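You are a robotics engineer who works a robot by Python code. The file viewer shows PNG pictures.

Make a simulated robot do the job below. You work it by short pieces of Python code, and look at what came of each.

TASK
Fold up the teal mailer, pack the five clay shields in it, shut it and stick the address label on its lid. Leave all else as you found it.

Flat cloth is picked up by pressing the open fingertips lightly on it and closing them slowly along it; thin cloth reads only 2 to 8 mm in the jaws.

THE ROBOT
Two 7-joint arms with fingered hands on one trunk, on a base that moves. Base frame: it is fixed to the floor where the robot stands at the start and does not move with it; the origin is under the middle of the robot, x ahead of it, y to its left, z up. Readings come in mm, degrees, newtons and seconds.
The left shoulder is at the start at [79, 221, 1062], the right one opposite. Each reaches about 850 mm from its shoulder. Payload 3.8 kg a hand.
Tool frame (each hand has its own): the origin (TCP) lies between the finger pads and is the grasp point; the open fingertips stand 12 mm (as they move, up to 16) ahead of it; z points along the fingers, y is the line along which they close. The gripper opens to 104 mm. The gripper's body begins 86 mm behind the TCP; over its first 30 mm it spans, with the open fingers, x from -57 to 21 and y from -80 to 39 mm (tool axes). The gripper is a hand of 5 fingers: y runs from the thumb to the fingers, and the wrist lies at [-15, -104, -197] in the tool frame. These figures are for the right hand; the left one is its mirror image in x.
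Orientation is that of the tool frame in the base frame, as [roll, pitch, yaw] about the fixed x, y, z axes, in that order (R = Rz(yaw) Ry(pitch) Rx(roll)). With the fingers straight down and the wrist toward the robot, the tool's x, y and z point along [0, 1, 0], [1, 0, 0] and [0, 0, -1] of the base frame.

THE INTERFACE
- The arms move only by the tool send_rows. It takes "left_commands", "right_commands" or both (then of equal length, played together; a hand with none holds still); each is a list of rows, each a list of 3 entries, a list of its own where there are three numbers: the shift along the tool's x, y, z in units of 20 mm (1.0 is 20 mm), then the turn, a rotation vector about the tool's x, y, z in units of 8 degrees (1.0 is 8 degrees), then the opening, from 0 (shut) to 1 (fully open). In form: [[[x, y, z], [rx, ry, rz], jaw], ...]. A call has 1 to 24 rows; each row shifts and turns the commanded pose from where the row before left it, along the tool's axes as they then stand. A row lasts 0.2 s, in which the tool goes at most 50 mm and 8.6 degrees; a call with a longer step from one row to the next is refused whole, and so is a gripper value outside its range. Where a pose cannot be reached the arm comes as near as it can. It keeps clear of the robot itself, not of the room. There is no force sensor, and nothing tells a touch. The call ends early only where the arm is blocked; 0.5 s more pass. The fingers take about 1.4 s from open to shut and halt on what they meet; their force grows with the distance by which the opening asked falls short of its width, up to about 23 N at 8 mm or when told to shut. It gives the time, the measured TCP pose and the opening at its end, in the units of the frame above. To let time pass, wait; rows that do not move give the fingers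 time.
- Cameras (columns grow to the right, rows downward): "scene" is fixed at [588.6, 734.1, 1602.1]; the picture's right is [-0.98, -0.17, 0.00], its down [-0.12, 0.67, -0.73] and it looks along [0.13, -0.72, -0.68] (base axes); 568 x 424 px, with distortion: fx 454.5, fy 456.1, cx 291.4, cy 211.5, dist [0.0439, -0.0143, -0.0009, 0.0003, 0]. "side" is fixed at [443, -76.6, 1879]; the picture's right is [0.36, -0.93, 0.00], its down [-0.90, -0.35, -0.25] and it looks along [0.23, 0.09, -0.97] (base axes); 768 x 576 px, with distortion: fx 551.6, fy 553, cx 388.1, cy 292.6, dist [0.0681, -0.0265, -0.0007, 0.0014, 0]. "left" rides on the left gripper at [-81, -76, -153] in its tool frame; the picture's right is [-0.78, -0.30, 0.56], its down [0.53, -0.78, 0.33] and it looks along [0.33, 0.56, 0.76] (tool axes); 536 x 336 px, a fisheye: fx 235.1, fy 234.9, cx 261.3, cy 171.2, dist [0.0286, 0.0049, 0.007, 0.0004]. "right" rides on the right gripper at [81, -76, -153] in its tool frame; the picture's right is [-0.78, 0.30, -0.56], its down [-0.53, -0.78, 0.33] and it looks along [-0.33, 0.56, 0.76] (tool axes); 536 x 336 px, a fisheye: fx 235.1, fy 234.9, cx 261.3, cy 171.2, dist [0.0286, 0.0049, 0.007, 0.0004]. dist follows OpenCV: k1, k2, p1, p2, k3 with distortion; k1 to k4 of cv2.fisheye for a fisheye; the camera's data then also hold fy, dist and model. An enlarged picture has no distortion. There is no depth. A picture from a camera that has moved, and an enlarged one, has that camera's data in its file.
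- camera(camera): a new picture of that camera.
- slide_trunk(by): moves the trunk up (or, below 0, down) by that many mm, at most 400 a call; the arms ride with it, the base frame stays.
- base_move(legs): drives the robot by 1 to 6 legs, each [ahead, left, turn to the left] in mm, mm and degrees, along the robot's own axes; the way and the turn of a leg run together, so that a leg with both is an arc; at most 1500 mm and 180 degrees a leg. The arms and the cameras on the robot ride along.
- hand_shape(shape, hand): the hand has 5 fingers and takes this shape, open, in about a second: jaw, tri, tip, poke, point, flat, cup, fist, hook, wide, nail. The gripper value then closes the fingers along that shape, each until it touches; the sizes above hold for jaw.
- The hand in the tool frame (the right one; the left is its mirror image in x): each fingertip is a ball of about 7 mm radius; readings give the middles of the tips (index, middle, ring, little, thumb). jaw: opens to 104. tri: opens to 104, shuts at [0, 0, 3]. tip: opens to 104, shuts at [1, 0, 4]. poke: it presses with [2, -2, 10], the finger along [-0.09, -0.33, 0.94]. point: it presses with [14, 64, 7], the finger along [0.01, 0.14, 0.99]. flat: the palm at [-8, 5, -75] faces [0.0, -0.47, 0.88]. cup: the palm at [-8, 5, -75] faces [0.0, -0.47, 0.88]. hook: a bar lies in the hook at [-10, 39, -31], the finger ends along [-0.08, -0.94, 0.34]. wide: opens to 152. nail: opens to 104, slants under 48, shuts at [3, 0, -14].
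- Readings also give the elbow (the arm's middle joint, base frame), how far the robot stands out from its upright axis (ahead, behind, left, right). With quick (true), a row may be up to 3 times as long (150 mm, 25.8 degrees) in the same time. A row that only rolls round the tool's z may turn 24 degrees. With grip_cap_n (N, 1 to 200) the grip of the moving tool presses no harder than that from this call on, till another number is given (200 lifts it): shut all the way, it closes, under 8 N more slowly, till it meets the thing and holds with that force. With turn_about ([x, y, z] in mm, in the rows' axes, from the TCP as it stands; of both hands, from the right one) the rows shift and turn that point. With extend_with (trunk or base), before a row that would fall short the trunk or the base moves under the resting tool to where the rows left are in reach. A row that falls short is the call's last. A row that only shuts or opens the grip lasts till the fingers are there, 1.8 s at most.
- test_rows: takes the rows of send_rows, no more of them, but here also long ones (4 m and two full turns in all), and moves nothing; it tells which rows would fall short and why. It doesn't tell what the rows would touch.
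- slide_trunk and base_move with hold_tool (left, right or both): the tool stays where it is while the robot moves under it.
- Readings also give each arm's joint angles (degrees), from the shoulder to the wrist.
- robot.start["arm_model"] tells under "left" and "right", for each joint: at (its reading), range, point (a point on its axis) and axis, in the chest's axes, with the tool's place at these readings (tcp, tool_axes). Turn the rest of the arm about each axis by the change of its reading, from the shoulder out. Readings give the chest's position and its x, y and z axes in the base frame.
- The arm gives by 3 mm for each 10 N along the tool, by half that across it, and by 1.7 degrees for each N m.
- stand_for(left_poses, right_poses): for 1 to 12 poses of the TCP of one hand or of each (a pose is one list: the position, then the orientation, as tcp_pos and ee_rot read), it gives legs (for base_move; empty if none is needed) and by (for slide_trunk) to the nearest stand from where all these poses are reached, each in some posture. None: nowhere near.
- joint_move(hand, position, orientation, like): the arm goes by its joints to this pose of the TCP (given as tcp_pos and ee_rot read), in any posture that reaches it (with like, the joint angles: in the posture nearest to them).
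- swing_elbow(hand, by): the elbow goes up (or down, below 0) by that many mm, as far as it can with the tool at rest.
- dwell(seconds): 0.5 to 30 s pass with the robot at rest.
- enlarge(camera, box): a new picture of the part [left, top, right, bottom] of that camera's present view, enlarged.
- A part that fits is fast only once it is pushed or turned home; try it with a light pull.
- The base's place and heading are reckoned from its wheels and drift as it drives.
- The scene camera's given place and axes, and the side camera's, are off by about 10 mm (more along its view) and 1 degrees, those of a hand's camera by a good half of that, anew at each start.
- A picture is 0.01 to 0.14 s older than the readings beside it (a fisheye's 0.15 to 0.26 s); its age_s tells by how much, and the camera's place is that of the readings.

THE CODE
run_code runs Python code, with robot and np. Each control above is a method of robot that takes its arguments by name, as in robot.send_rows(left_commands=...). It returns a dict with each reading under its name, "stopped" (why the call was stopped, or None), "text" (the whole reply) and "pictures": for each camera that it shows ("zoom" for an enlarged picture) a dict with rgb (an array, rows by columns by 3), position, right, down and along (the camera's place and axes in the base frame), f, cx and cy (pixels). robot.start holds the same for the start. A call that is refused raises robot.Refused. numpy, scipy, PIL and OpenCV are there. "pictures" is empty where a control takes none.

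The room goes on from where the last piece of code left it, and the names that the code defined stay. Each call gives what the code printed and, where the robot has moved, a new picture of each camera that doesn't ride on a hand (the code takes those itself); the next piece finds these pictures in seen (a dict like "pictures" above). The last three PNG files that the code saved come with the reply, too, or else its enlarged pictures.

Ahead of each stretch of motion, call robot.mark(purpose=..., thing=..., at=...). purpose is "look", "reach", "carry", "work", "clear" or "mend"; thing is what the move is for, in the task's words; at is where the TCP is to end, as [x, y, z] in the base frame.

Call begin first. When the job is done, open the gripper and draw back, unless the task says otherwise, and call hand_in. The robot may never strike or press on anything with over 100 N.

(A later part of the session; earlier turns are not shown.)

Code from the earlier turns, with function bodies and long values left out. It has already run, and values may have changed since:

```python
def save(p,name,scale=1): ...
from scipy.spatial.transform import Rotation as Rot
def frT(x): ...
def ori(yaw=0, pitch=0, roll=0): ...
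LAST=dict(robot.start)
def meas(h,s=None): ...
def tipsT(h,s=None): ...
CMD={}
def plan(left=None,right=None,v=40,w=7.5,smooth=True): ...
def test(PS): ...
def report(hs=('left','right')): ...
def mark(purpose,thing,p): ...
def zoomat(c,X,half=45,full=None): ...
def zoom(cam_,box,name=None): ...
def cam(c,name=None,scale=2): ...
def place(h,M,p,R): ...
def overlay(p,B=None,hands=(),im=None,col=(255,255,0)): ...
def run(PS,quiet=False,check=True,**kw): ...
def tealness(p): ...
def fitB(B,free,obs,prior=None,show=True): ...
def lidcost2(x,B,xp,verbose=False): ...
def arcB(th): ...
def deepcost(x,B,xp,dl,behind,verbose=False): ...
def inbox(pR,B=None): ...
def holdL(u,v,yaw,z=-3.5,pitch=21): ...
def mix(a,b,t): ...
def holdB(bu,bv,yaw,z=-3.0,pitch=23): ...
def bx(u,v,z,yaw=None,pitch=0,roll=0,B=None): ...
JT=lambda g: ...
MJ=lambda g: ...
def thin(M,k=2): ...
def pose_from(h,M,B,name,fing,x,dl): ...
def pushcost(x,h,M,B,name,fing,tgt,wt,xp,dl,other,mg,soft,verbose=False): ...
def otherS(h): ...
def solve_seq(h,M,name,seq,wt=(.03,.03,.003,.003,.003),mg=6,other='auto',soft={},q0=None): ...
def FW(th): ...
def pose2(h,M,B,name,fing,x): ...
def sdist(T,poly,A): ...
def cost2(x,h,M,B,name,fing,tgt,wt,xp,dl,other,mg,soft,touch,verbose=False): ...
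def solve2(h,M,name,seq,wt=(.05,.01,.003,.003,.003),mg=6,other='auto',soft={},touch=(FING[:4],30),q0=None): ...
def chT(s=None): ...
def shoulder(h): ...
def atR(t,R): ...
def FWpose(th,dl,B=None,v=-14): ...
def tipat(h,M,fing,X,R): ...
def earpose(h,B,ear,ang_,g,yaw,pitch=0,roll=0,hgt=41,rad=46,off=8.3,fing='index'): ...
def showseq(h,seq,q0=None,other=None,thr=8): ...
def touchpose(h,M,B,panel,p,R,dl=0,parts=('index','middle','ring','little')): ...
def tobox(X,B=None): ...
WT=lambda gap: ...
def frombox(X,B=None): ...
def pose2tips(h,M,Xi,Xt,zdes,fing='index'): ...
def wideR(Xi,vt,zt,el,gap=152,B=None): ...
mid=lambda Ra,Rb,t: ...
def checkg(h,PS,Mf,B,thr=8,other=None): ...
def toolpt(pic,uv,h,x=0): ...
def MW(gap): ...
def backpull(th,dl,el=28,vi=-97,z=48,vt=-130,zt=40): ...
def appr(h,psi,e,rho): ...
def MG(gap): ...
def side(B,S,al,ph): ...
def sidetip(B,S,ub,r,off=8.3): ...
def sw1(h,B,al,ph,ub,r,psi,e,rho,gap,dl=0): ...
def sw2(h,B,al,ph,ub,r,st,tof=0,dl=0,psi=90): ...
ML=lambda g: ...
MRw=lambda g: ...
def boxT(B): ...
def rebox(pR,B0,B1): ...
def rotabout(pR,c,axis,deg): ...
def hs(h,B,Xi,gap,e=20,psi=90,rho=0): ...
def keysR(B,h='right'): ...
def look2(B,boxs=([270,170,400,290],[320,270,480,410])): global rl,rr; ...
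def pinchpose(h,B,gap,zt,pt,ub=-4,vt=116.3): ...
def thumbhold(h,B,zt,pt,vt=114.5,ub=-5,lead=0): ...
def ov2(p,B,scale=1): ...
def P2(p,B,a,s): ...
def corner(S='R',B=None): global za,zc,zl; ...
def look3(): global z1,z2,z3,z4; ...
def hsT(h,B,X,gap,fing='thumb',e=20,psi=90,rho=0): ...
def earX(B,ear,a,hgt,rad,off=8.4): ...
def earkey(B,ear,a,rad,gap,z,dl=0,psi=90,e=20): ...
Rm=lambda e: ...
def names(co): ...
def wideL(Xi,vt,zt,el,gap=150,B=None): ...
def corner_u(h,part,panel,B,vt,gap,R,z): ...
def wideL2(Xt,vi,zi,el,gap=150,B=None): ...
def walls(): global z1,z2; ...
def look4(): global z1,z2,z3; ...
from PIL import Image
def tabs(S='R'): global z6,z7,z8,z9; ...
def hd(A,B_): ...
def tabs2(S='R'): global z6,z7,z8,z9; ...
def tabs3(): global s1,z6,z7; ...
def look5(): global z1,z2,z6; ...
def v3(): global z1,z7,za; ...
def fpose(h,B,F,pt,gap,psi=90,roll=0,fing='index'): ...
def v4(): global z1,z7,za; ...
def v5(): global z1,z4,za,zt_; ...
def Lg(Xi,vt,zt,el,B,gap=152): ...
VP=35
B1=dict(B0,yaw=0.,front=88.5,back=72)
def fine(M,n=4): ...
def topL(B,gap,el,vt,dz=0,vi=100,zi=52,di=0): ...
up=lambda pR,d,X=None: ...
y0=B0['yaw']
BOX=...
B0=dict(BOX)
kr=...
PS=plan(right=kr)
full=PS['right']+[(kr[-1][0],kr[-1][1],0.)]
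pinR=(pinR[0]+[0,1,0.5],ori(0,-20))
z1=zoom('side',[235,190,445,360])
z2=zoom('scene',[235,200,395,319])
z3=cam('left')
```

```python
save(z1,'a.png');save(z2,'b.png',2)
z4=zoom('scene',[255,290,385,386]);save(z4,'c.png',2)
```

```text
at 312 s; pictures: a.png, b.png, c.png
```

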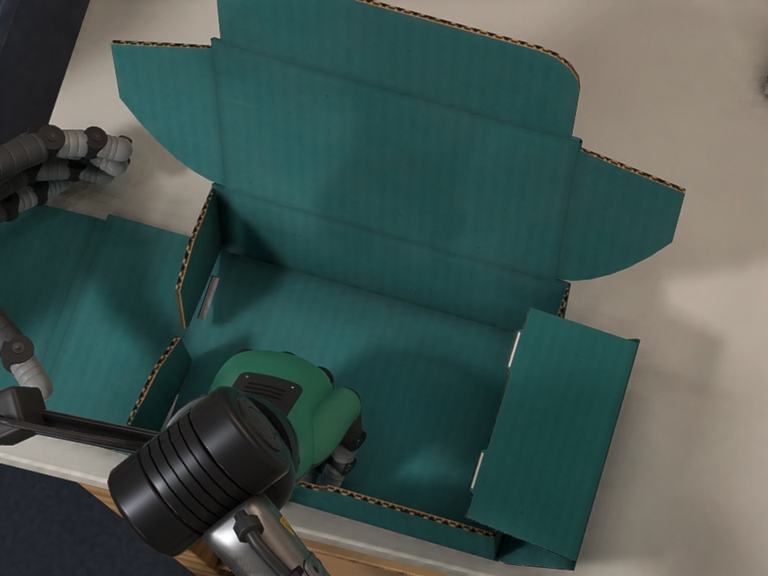

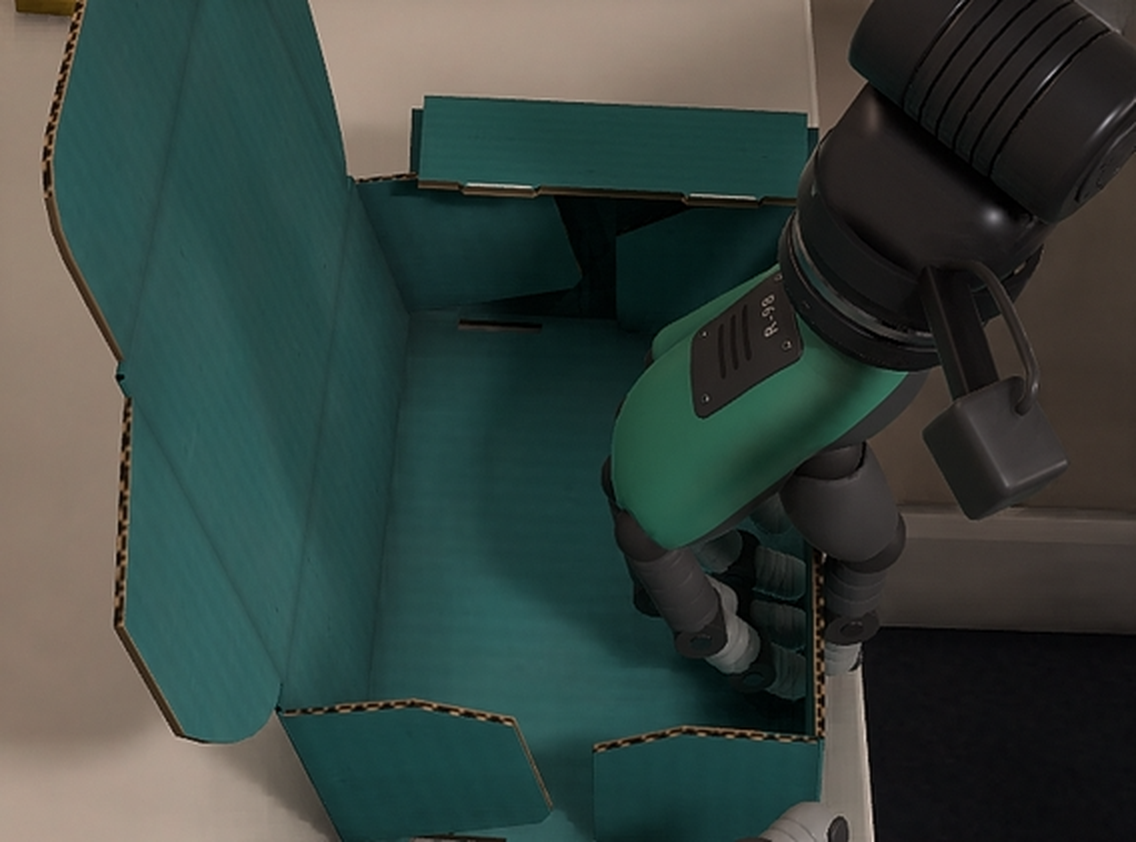

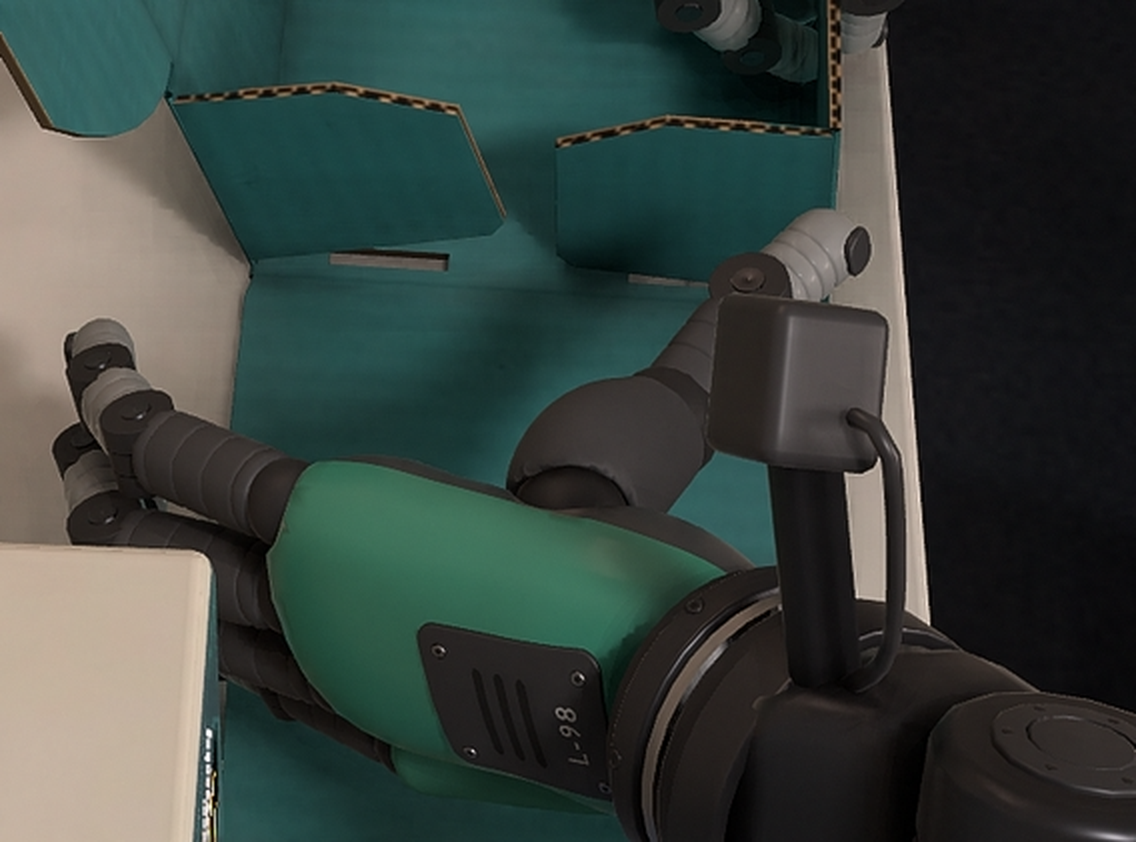

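```python
obs=[(z1,'lid',263.5,97.5,213,42),(z1,'lid',263.5,-97.5,581,141),(z1,'back',133.5,-106,569,282),(z1,'back',133.5,106,214,184),(z1,'outL',68,176.5,109,215),(z1,'base',-66.7,-108,499,562),(z1,'outR',68,-176.5,639,340),(z1,'outR',-68,-176.5,574,569),
(z2,'back',133.5,106,279/2,712/2),(z2,'back',133.5,-106,351/2,179/2),(z2,'front',-133.2,106,820/2,739/2),(z4,'base',66.7,108,251/2,270/2),(z4,'front',-133.2,106,834/2,132/2),(z4,'base',21,99.7,449/2,254/2,1.2),(z2,'base',21,-104.5,542/2,322/2,1.2),(z2,'base',49,-104.5,459/2,320/2,1.2),
(z2,'efL',-129.5,142,686/2,730/2),(z2,'efL',-115.5,168,595/2,749/2),(z2,'ebL',129.5,142,414/2,702/2),(z2,'ebL',115.5,168,513/2,720/2),(z2,'inR',61,-247.5,419/2,186/2),(z1,'inR',61,-247.5,529,309),(z1,'inR',-61,-247.5,467,517)]
BOX=fitB(dict(B1,yaw=-2,front=92,lid=1.8,back=73),['u','v','yaw','front','back','lid','outR','efL','ebL','inR'],obs)
Image.fromarray(overlay(z1,BOX)).save('a.png');Image.fromarray(overlay(z4,BOX)).resize((1136,842),Image.LANCZOS).save('b.png')
print(tobox(tipsT('right')).round(1))
```

```text
{'u': -59.1, 'v': 20.5, 'yaw': -2.1, 'front': 92.8, 'back': 74.0, 'lid': -0.6, 'outR': 51.6, 'efL': 97.0, 'ebL': 91.9, 'inR': 69.1} res [-0.2 -0.4  0.3  0.4  1.5  1.3 -0.7  0.5  0.3  0.2  1.  -1.   0.1 -0.7 -0.2  0.7 -0.   0.1 -0.6 -1.  -0.2  1.1  0.6  1.1  0.1  0.9  0.2  0.1 -0.3  0.4 -0.4 -0.6  0.2  0.3 -0.3 -0.2 -1.2  0.   0.3
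 -0.   0.1 -0.   0.3 -0.3 -0.3  1.2]
[[-60.8  42.   13.5]
 [-59.1  24.7  14.7]
 [-59.3   8.6  18.2]
 [-54.8  -5.7  29.8]
 [-71.8  36.6  20.4]]
at 312 s; pictures: a.png, b.png
```

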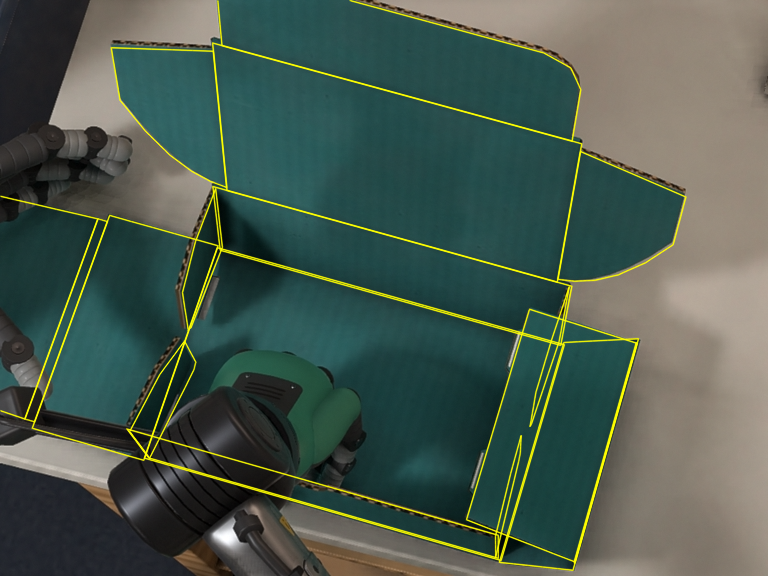

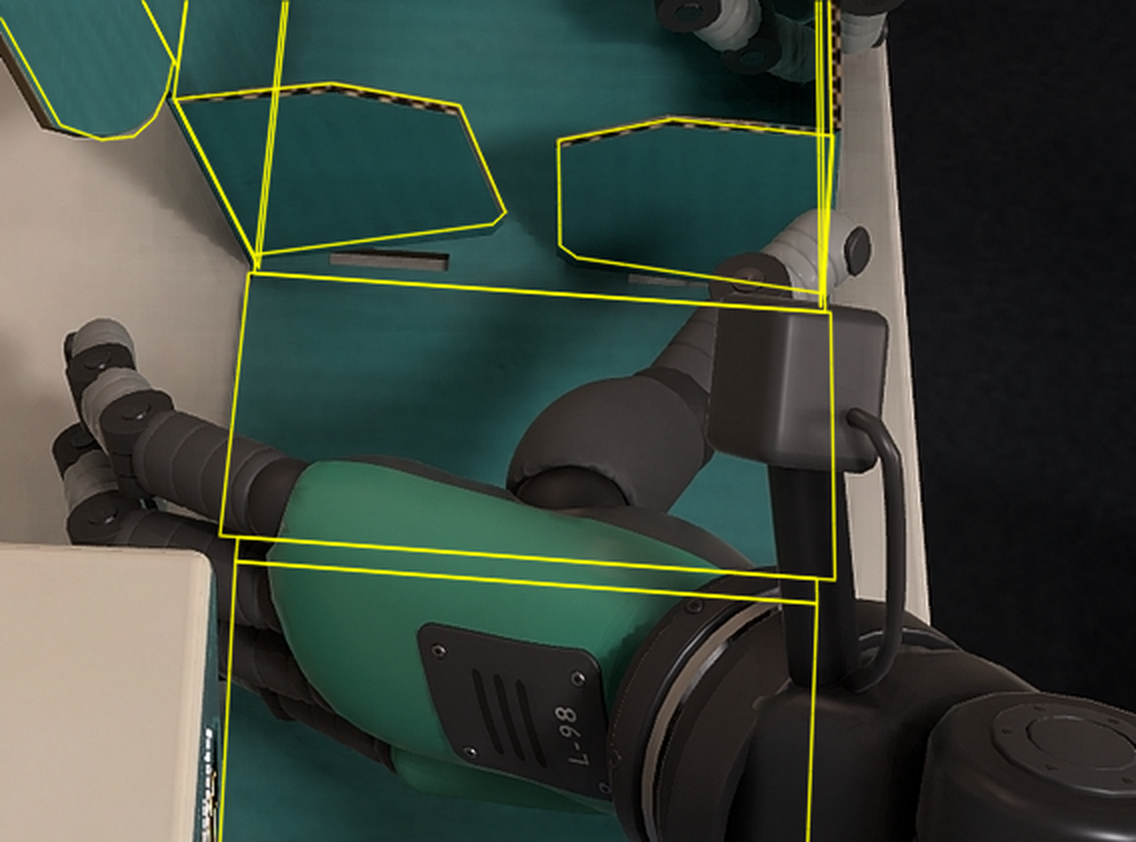

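```python
B1=dict(BOX,front=89);B2=dict(B1,back=88.5);Q=Rot.from_euler('z',BOX['yaw'],degrees=True).as_matrix()
GL=141
gL=topL(B2,GL,21,91,0,100,51)
Xi=place('left',gL[2],gL[0],gL[1])['index'][-1,:3]
up=lambda pR,d:rotabout(pR,Xi,Q[:,1],np.degrees(d/155))
gUp=up(gL[:2],9)
inL=(gUp[0]+Q@[19,0,-1],gUp[1])
pinR2=(CMD['right'][0],ori(0,-16))
HR=place('right',MG(2.5),*pinR2)
kl=[(gUp[0]+Q@[20,30,-1],gUp[1],GL/152,25),(inL[0],inL[1],GL/152,20)]
PS=plan(left=kl,right=[pinR2+(0.,)]);checkg('left',PS,lambda j:fine(MRw(j)),dict(BOX),other=HR);test(PS)
showseq('left',[gUp+(gL[2],B2),gL],other=HR)
print({k:tobox(v[-1,:3]).round(1).tolist()[0] for k,v in place('left',gL[2],gL[0],gL[1]).items() if k in('index','middle','ring','little','thumb')})
print(np.array(LAST['left_fingertips']), np.array([MG(143)[k][-1,:3] for k in('index','middle','ring','little','thumb')]).round(1))
```

```text
left 3 rows {'index/wingL': (1.4, 2), 'index/back': (4.0, 2), 'index/ebL': (4.7, 2), 'little/table': (6.5, 1), 'other': (35.6, 2)}
left 3 rows: every row is in reach
left fingertips at the last pose, as now bent (base frame): [[729.0, 212.0, 852.0], [725.0, 217.0, 836.0], [721.0, 225.0, 821.0], [710.0, 251.0, 815.0], [578.0, 190.0, 886.0]]
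right 3 rows: every row is in reach
right fingertips at the last pose, as now bent (base frame): [[576.0, 138.0, 814.0], [578.0, 122.0, 815.0], [579.0, 106.0, 818.0], [584.0, 91.0, 830.0], [565.0, 132.0, 819.0]]
[-53. 109.  62.] [ 19.  24. -14.  90.  74. -51.  34.] e 0 d 481 oth 32 {'middle/back': -0.9, 'middle/ebL': -0.4, 'index/back': 0.4, 'ring/back': 0.7, 'index/ebL': 1.0, 'ring/ebL': 1.4, 'index/wingL': 2.9, 'little/outL': 5.5, 'little/table': 7.5}
[-53. 109.  57.] [ 18.  25. -16.  90.  78. -47.  29.] e 0 d 482 oth 34 {'thumb/front': -0.0, 'middle/back': -0.0, 'index/back': 0.1, 'middle/ebL': 0.6, 'index/ebL': 0.8, 'ring/back': 1.6, 'ring/ebL': 2.3, 'thumb/efL': 2.7, 'index/wingL': 3.3, 'little/outL': 4.5, 'little/table': 6.5}
{'index': [79.7, 100.0, 51.0], 'middle': [76.1, 105.1, 34.5], 'ring': [72.8, 114.1, 20.4], 'little': [62.6, 136.1, 13.5], 'thumb': [-74.5, 91.0, 75.4]}
[[ -6.6  77.3 -10.4]
 [ 10.8  78.3  -9.3]
 [ 27.5  78.9 -12.1]
 [ 45.   73.2 -34. ]
 [ -0.3 -79.  -11.1]] [[  6.2  78.5  -9.8]
 [-11.5  78.5  -8.5]
 [-28.2  78.7 -11.9]
 [-44.4  71.4 -29.8]
 [ -0.3 -79.8  -9.9]]
at 312 s; pictures: scene, side
```

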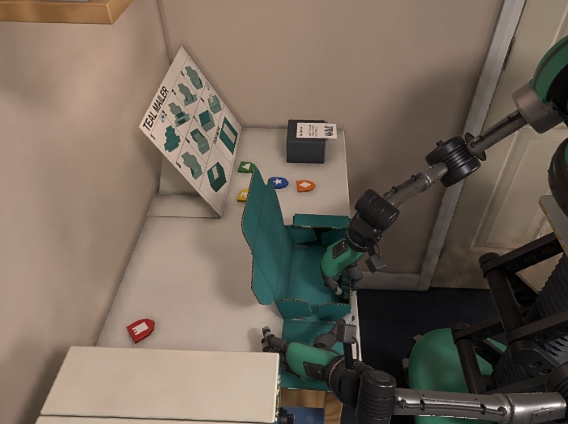

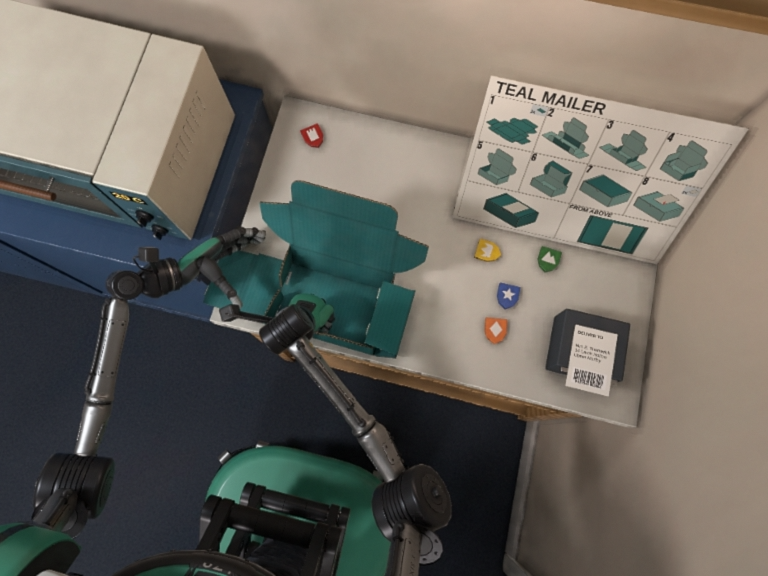

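```python
GL=142
gL=topL(B2,GL,21,91,0,100,51);Xi=place('left',gL[2],gL[0],gL[1])['index'][-1,:3];gUp=up(gL[:2],9)
mark('reach','back wall of the mailer',gUp[0])
kl=[(gUp[0]+Q@[20,30,-2.5],gUp[1],GL/152,20),(gUp[0]+Q@[19,0,-2.5],gUp[1],GL/152,14)]
run(plan(left=kl,right=[pinR2+(0.,)]),quiet=True)
print(tobox(tipsT('left')).round(1))
mark('work','back wall of the mailer',gUp[0])
run(plan(left=[(gUp[0]+Q@[-1,0,-2],gUp[1],GL/152,7)]))
print(tobox(tipsT('left')).round(1))
def v6():
    global z1,z2,z4
    z1=zoom('side',[235,190,445,360]);Image.fromarray(overlay(z1,B2)).save('a.png')
    z2=zoom('scene',[250,205,380,301]);Image.fromarray(overlay(z2,B2)).resize((1136,842),Image.LANCZOS).save('b.png')
    z4=zoom('scene',[260,280,370,361]);Image.fromarray(overlay(z4,B2)).resize((1136,842),Image.LANCZOS).save('c.png')
v6()
```

```text
[[ 98.3 101.   49.6]
 [ 94.7 106.2  33.4]
 [ 91.  114.8  19.2]
 [ 81.4 141.   12.9]
 [-54.2  92.1  83.4]]
left tcp [-52.9 105.3  60.3] err [ 1.4 -2.9  0.8] rot err [0.3 0.2 0.2] gap 143.1 q [ 17.  13.  -5.  90.  65. -60.  30.] elbow [-473.  311.  112.]
   tips [[24.2, 116.1, 49.5], [20.6, 121.1, 34.4], [17.2, 129.8, 20.2], [8.5, 156.3, 13.9], [-128.7, 112.2, 84.4]]
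[[ 79.8  98.6  49.5]
 [ 76.  103.5  34.4]
 [ 72.2 112.   20.2]
 [ 62.6 138.2  13.9]
 [-72.9  89.1  84.4]]
at 314 s; pictures: scene, side, a.png, b.png, c.png
```

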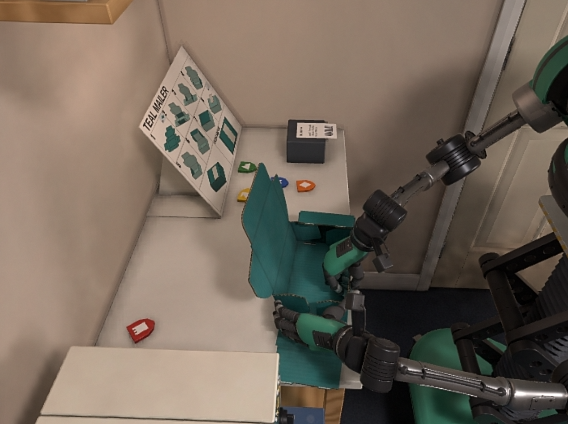

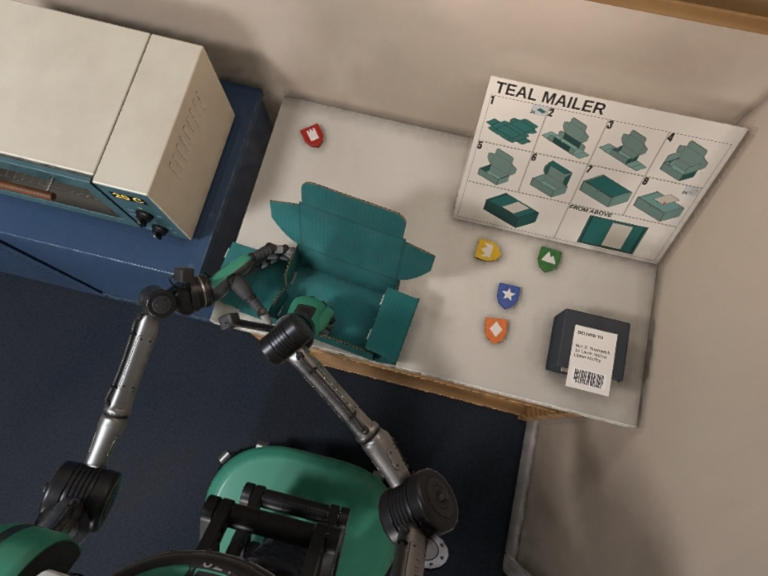

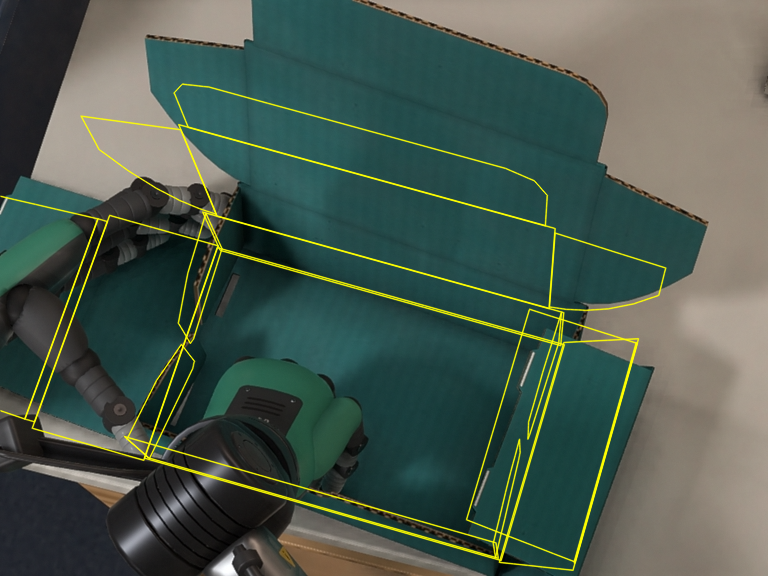

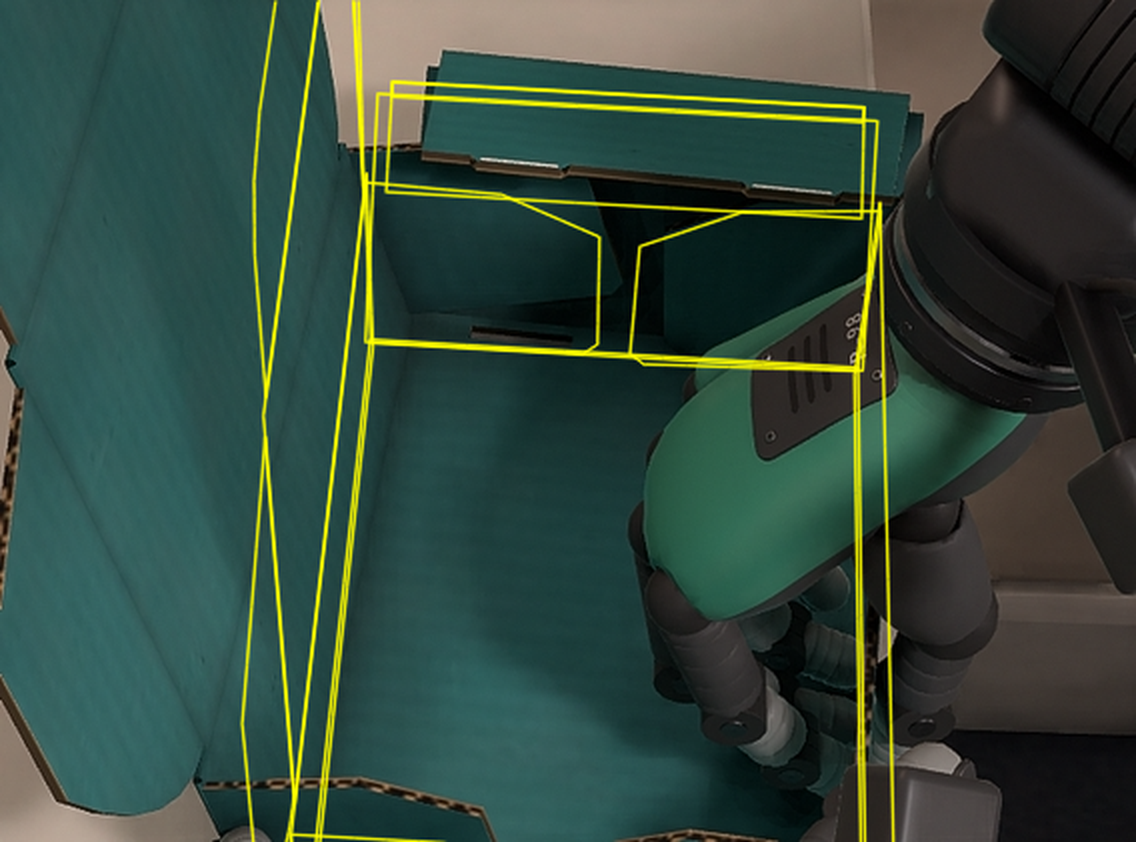

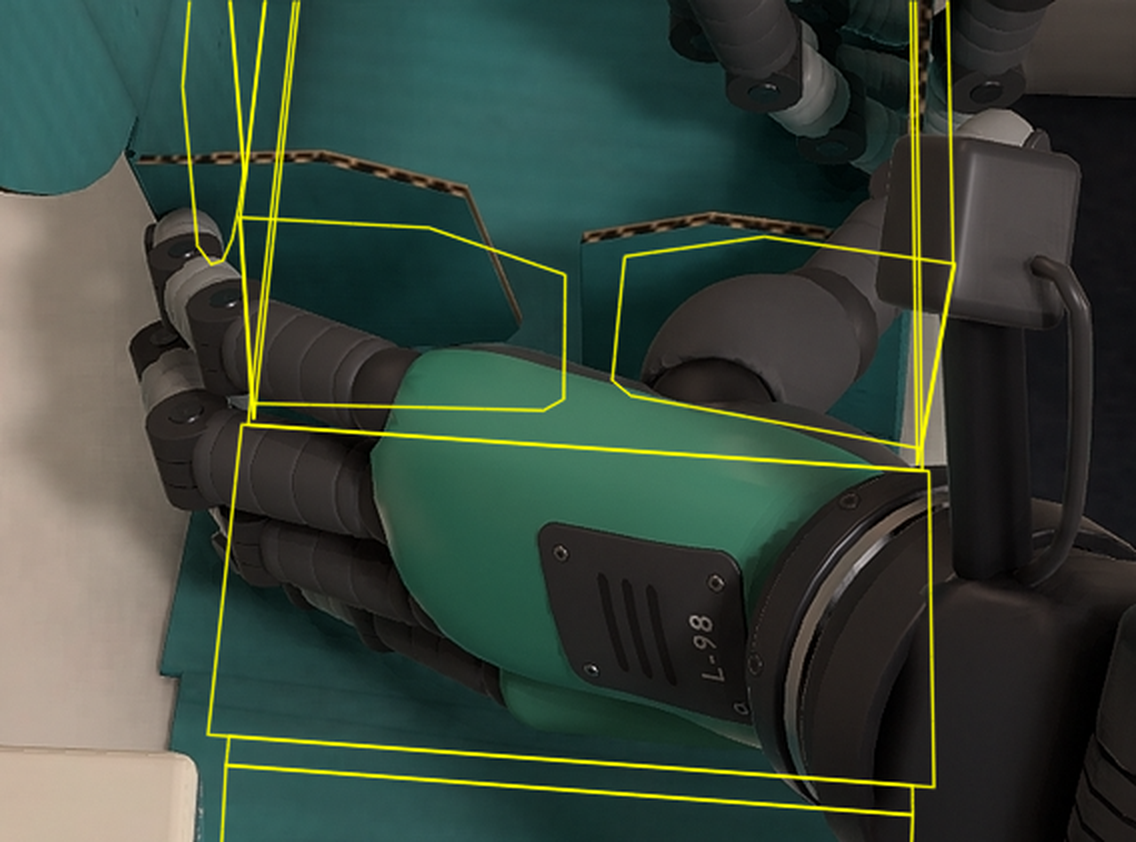

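```python
obs=[(z1,'lid',263.5,97.5,246,44),(z1,'lid',263.5,-97.5,606,167),(z1,'back',133.5,-106,587,304),(z1,'back',133.5,106,240,182),(z1,'outR',68,-176.5,654,368),(z1,'inL',61,247.5,22,177),
(z2,'back',133.5,106,198/2,782/2),(z2,'back',133.5,-106,344/2,147/2),(z2,'base',21,-104.5,572/2,335/2,1.2),(z2,'base',49,-104.5,472/2,327/2,1.2),(z2,'outR',68,-176.5,428/2,67/2),(z2,'outR',-68,-176.5,923/2,114/2),
(z4,'back',133.5,106,132/2,158/2),(z4,'outL',68,176.5,161/2,674/2),(z4,'efL',-129.5,142,711/2,216/2),(z4,'efL',-115.5,168,583/2,239/2),(z4,'ebL',129.5,142,322/2,155/2),(z4,'ebL',115.5,168,467/2,191/2),(z2,'inR',61,-247.5,423/2,157/2)]
BOX=fitB(dict(BOX,yaw=-6),['u','v','yaw','front','back','lid','outR','efL','ebL','inR'],obs)
z3=zoomat('left',frT(frombox([50,105,50])),50)
Image.fromarray(overlay(z1,BOX)).save('a.png');Image.fromarray(overlay(z4,BOX)).resize((1136,842),Image.LANCZOS).save('b.png');Image.fromarray(overlay(z3,BOX)).resize((800,800),Image.LANCZOS).save('c.png')
print(tobox(tipsT('right')).round(1),tobox(tipsT('left')).round(1));report()
```

```text
{'u': -61.7, 'v': 13.3, 'yaw': -6.2, 'front': 93.4, 'back': 74.1, 'lid': -0.6, 'outR': 50.6, 'efL': 97.7, 'ebL': 91.8, 'inR': 69.7} res [-0.4 -0.7  0.2  0.5  1.2  2.  -1.   0.8  0.3 -0.5 -0.2  0.3  0.   0.6 -0.5 -1.   0.1  0.3 -0.2 -0.5  0.1 -0.3  0.2  0.7 -0.3  0.2  0.  -0.2  0.2  0.7 -0.3 -0.4 -0.8  0.1  0.1 -0.1 -0.  -0. ]
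[[-60.1  41.6  14.6]
 [-59.8  27.8  15. ]
 [-58.7  11.2  19.3]
 [-53.8  -2.4  29.3]
 [-73.6  37.5  19.2]] [[ 74.4 111.4  49.5]
 [ 70.3 116.   34.4]
 [ 65.9 124.3  20.2]
 [ 54.4 149.7  13.9]
 [-77.2  91.1  84.4]]
left tcp [-52.9 105.3  60.3] err [ 1.4 -2.9  0.8] rot err [0.3 0.2 0.2] gap 143.1 q [ 17.  13.  -5.  90.  65. -60.  30.] elbow [-473.  311.  112.]
   tips [[24.2, 116.1, 49.5], [20.6, 121.1, 34.4], [17.2, 129.8, 20.2], [8.5, 156.3, 13.9], [-128.7, 112.2, 84.4]]
right tcp [-124.5   58.4   19.5] err [-0.6 -1.2 -1. ] rot err [ 0.4 -0.2  0.2] gap 2.7 q [ 44.   8. -54.  91.  19. -94.  53.] elbow [-363. -215.  166.]
   tips [[-117.0, 61.2, 14.6], [-118.2, 47.4, 15.0], [-118.9, 30.8, 19.3], [-115.5, 16.7, 29.3], [-130.9, 58.5, 19.2]]
at 314 s; pictures: a.png, b.png, c.png
```

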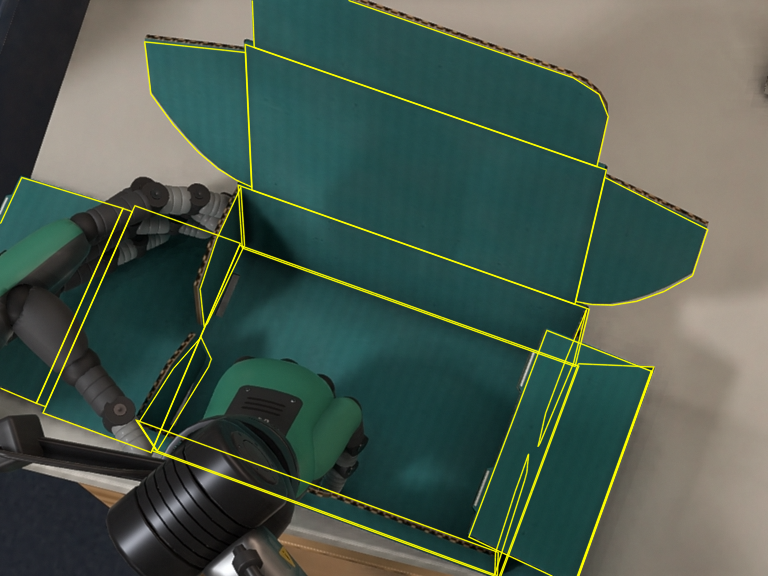

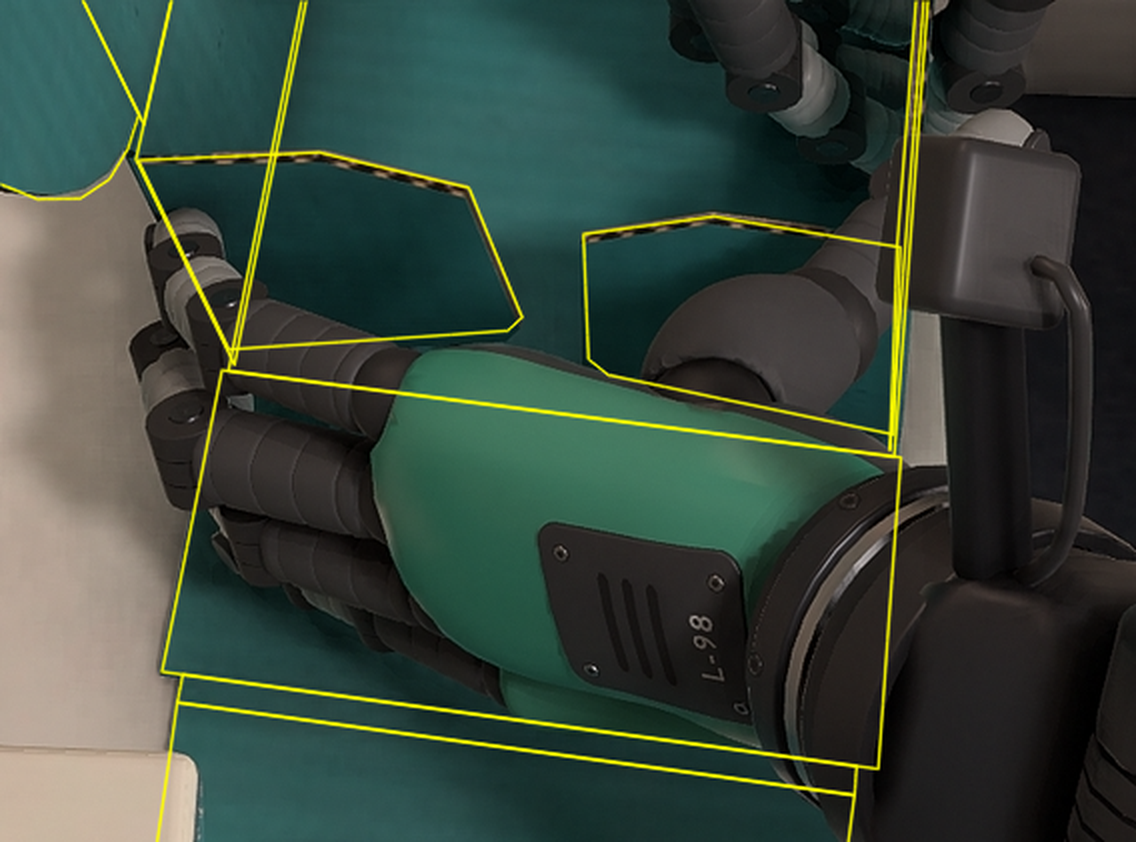

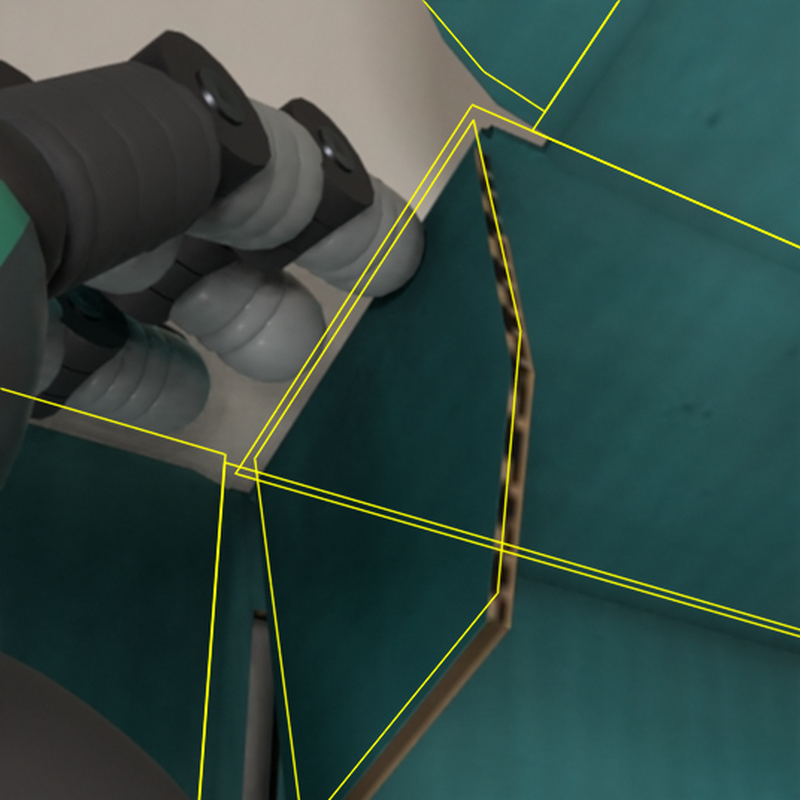

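```python
pl,Rl=CMD['left'];pr,Rr=CMD['right']
mark('mend','mailer',pr)
kl=[(pl+[2,24,0],Rl,GL/152,16),(pl+[19,34,-1],Rl,GL/152,16)]
kr=[(pr+[2,0,0],ori(7,-12),0.,1.2)]
PS=plan(left=kl,right=kr);print(len(PS['left']))
print([round(hd(place('left',MRw(a[2]),a[0],a[1]),place('right',MRw(b[2]),b[0],b[1]))) for a,b in zip(PS['left'],PS['right'])])
run(PS)
z1=zoom('side',[235,190,445,360],'a.png');z2=zoom('scene',[250,205,380,301]);save(z2,'b.png',2);z4=zoom('scene',[260,280,370,361]);save(z4,'c.png',2)
```

```text
3
[51, 63, 62]
left tcp [-36.2 142.   60.5] err [-0.9 -0.2  2. ] rot err [0.2 0.1 0. ] gap 143.1 q [ 21.  16.  -2.  85.  70. -62.  26.] elbow [-457.  321.  122.]
   tips [[39.8, 152.0, 51.0], [37.4, 157.5, 34.6], [34.0, 166.2, 20.4], [25.4, 192.7, 14.0], [-111.9, 149.2, 84.5]]
right tcp [-123.5   59.2   20.3] err [-1.6 -0.3 -0.2] rot err [-0.2 -0.5 -0.3] gap 2.8 q [ 44.  11. -55.  94.  18. -90.  49.] elbow [-364. -229.  165.]
   tips [[-117.2, 66.6, 14.8], [-116.3, 49.7, 15.9], [-116.9, 32.3, 21.2], [-110.6, 18.9, 31.2], [-129.2, 60.6, 18.9]]
at 315 s; pictures: scene, side, a.png, b.png, c.png
```

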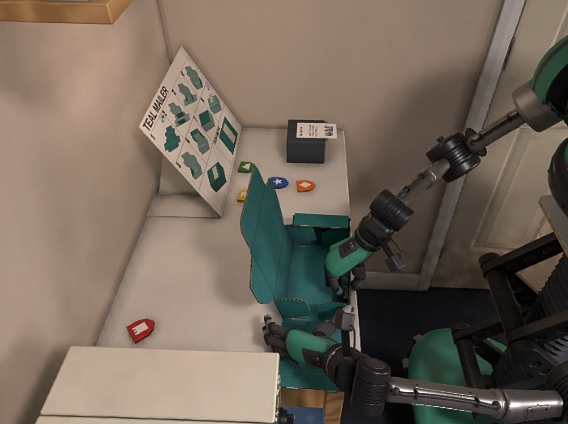

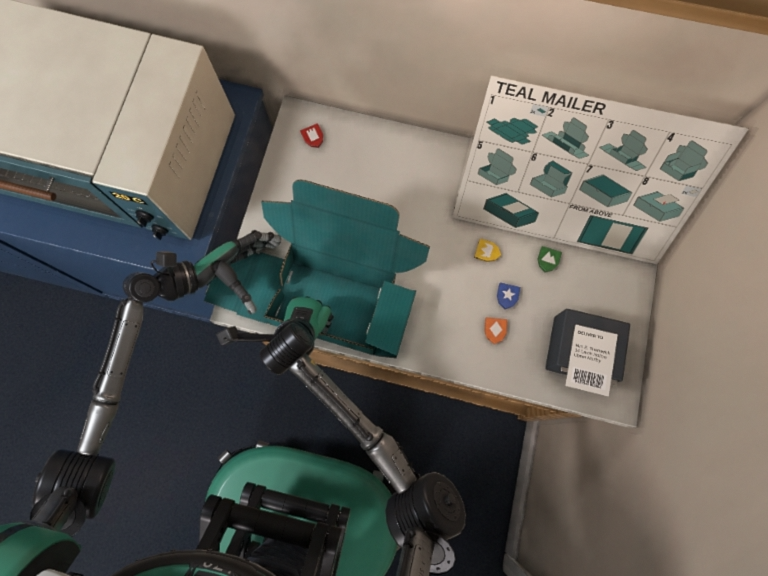

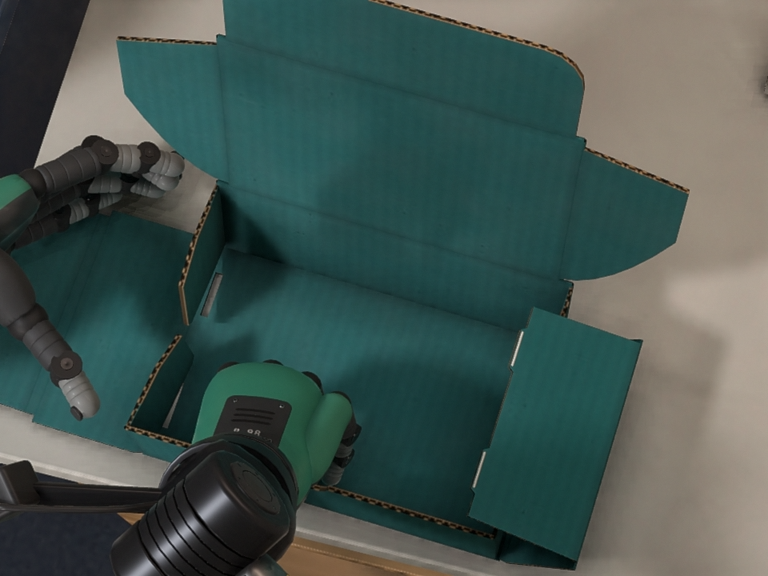

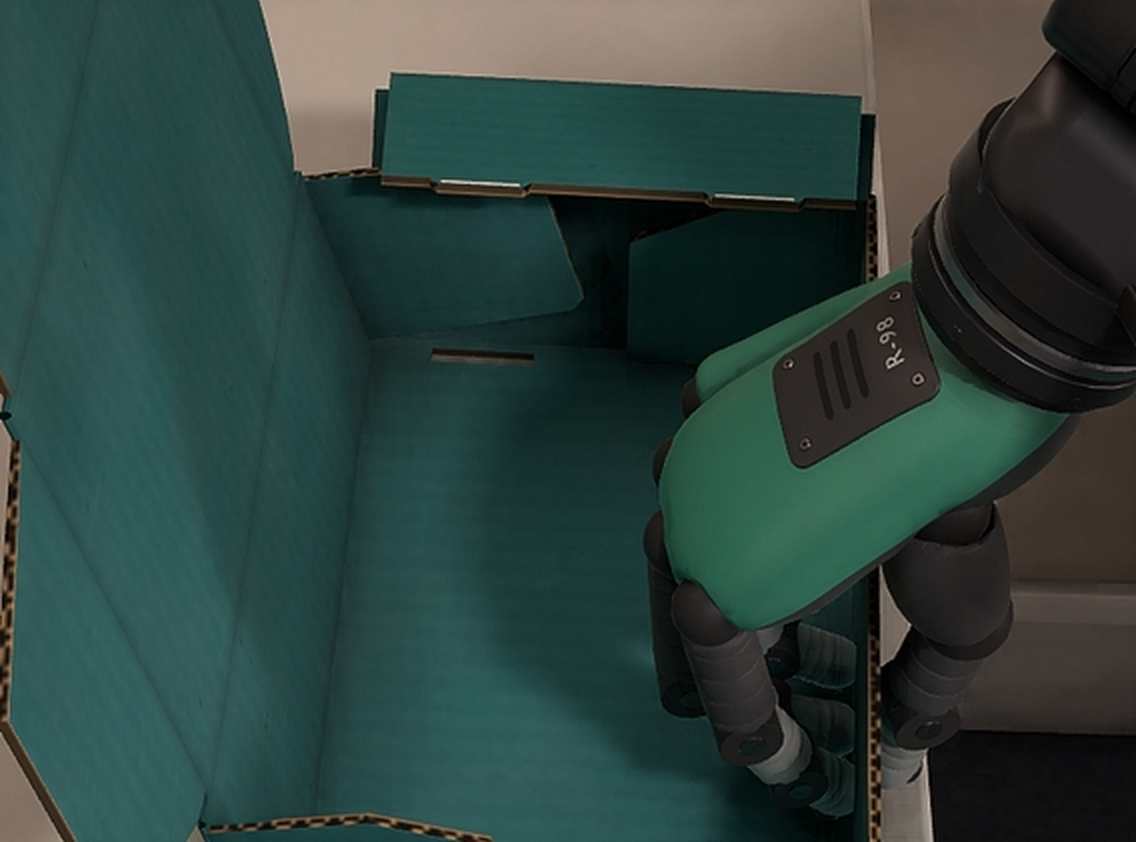

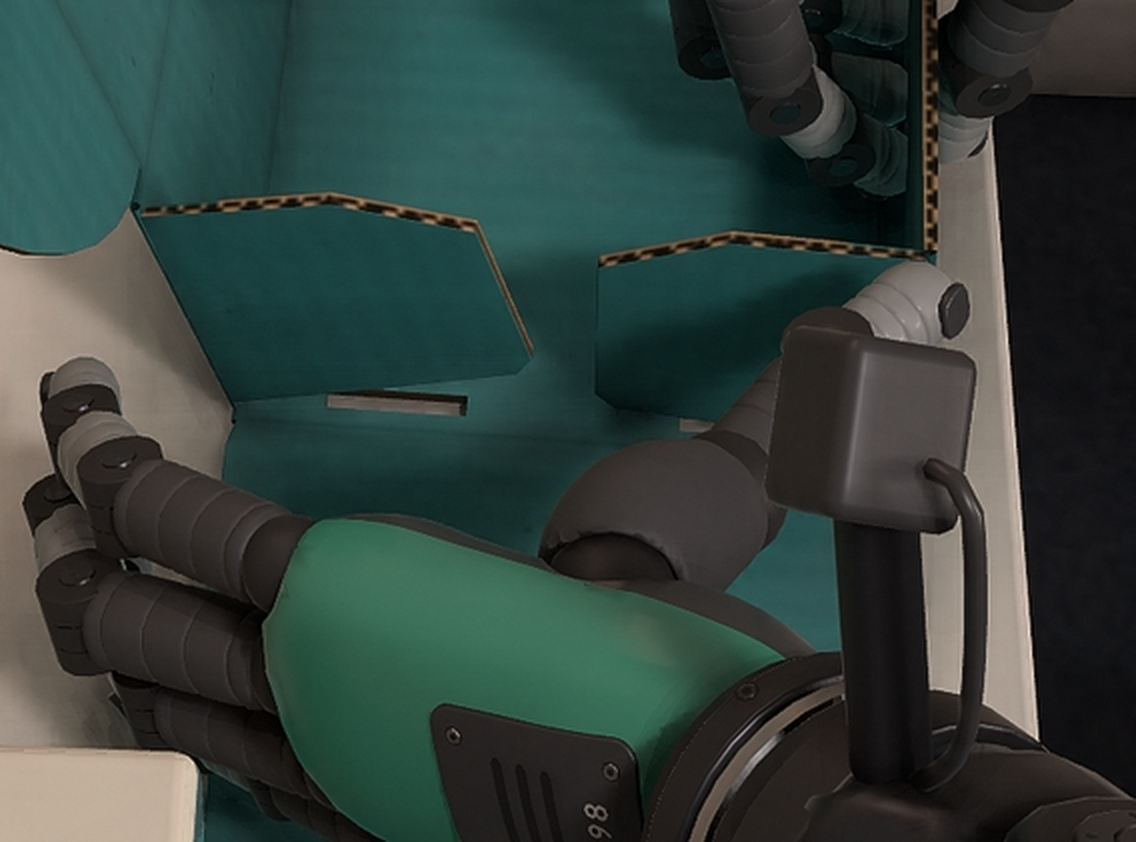

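```python
obs=[(z1,'lid',263.5,97.5,218,39),(z1,'lid',263.5,-97.5,585,141),(z1,'back',133.5,-106,572,282),(z1,'back',133.5,106,218,181),(z1,'outR',68,-176.5,642,341),(z1,'outR',-68,-176.5,577,568),(z1,'outL',-68,176.5,33,421),(z1,'front',-133.2,106,126,428),(z1,'base',-66.7,-108,501,561),
(z2,'back',133.5,106,204/2,828/2),(z2,'back',133.5,-106,300/2,176/2),(z2,'base',21,-104.5,535/2,354/2,1.2),(z2,'base',49,-104.5,432/2,349/2,1.2),(z2,'outR',68,-176.5,376/2,91/2),(z2,'outR',-68,-176.5,875/2,116/2),(z2,'front',-133.2,-106,872/2,198/2),
(z4,'back',133.5,106,136/2,211/2),(z4,'base',66.7,108,234/2,415/2),(z4,'front',-133.2,106,932/2,257/2),(z4,'efL',-129.5,142,734/2,237/2),(z4,'efL',-115.5,168,600/2,261/2),(z4,'ebL',129.5,142,329/2,198/2),(z4,'ebL',115.5,168,475/2,226/2),(z2,'inR',61,-247.5,382/2,181/2)]
BOX=fitB(dict(BOX,yaw=-2),['u','v','yaw','front','back','lid','outR','efL','ebL','inR'],obs)
print(tobox(tipsT('right')).round(1),tobox(tipsT('left')).round(1))
z3=zoomat('left',frT(frombox([60,115,50])),50);Image.fromarray(overlay(z3,BOX)).resize((800,800),Image.LANCZOS).save('c.png')
```

```text
{'u': -57.5, 'v': 19.8, 'yaw': -2.7, 'front': 91.1, 'back': 74.2, 'lid': -0.8, 'outR': 50.5, 'efL': 97.4, 'ebL': 91.9, 'inR': 69.5} res [-0.2 -0.5  0.2  0.5  1.4  1.4 -0.7  0.3  0.6 -0.6 -0.8  1.4  0.7  1.   0.3  0.4  0.  -1.1 -0.4  0.2 -0.5 -1.2 -0.6  0.1 -0.4 -0.4  0.2 -0.6  0.1  0.9 -0.4  0.8 -0.  -0.   0.1  1.  -0.5  1.   0.5
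  0.4  0.  -0.2 -0.6  0.   0.4 -0.   0.3  0. ]
[[-61.8  44.   14.8]
 [-60.2  27.1  15.9]
 [-60.    9.8  21.2]
 [-53.   -3.3  31.2]
 [-73.6  37.4  18.9]] [[ 91.  136.6  51. ]
 [ 88.3 142.   34.6]
 [ 84.6 150.5  20.4]
 [ 74.7 176.6  14. ]
 [-60.5 126.8  84.5]]
at 315 s; pictures: c.png
```

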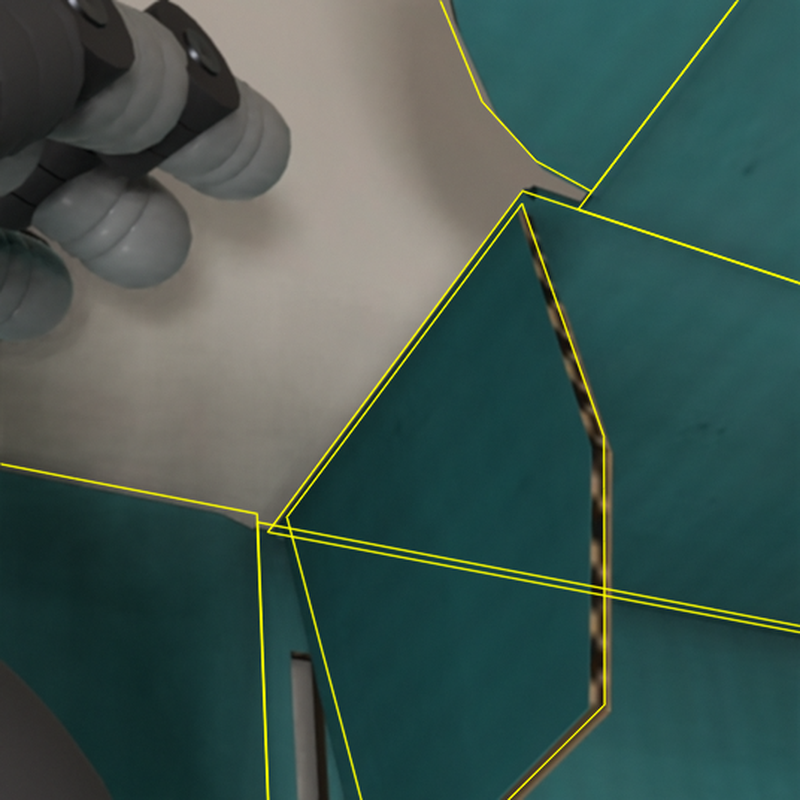

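```python
B1=dict(BOX,front=90);B2=dict(B1,back=88.);Q=Rot.from_euler('z',BOX['yaw'],degrees=True).as_matrix()
gL=topL(B2,GL,19,91,0,96,50);Xi=place('left',gL[2],gL[0],gL[1])['index'][-1,:3];gUp=up(gL[:2],9)
HR=place('right',MG(2.5),*meas('right'))
print({k:tobox(v[-1,:3]).round(1).tolist()[0] for k,v in place('left',gL[2],gL[0],gL[1]).items() if k in('index','middle','ring','little','thumb')})
kl=[(gUp[0]+Q@[20,26,-2],gUp[1],GL/152,16),(gUp[0]+Q@[19,0,-2],gUp[1],GL/152,14)]
PS=plan(left=kl);checkg('left',PS,lambda j:fine(MRw(j)),BOX,other=HR)
showseq('left',[gUp+(gL[2],B2),gL],other=HR)
```

```text
{'index': [81.4, 96.0, 50.0], 'middle': [77.8, 100.5, 33.3], 'ring': [74.6, 109.1, 18.9], 'little': [64.7, 130.9, 11.2], 'thumb': [-73.8, 91.0, 75.7]}
left 3 rows {'index/wingL': (2.1, 2), 'little/table': (3.2, 0), 'index/back': (4.5, 2), 'index/ebL': (5.2, 2), 'little/outL': (6.7, 2), 'other': (26.3, 2)}
[-49. 105.  61.] [ 21.  23. -14.  87.  78. -52.  30.] e 0 d 492 oth 34 {'ring/back': -2.0, 'ring/ebL': -1.3, 'middle/back': 0.1, 'index/back': 0.4, 'middle/ebL': 0.7, 'index/ebL': 1.0, 'index/wingL': 2.7, 'little/outL': 3.2, 'little/table': 5.2}
[-50. 105.  57.] [ 20.  23. -15.  86.  81. -49.  25.] e 0 d 493 oth 37 {'ring/back': -0.4, 'index/back': -0.0, 'thumb/front': 0.0, 'ring/ebL': 0.3, 'index/ebL': 0.7, 'middle/back': 1.0, 'middle/ebL': 1.5, 'little/outL': 2.2, 'thumb/efL': 2.4, 'index/wingL': 3.2, 'little/table': 4.2}
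at 315 s; pictures: none, as the robot has not moved
```

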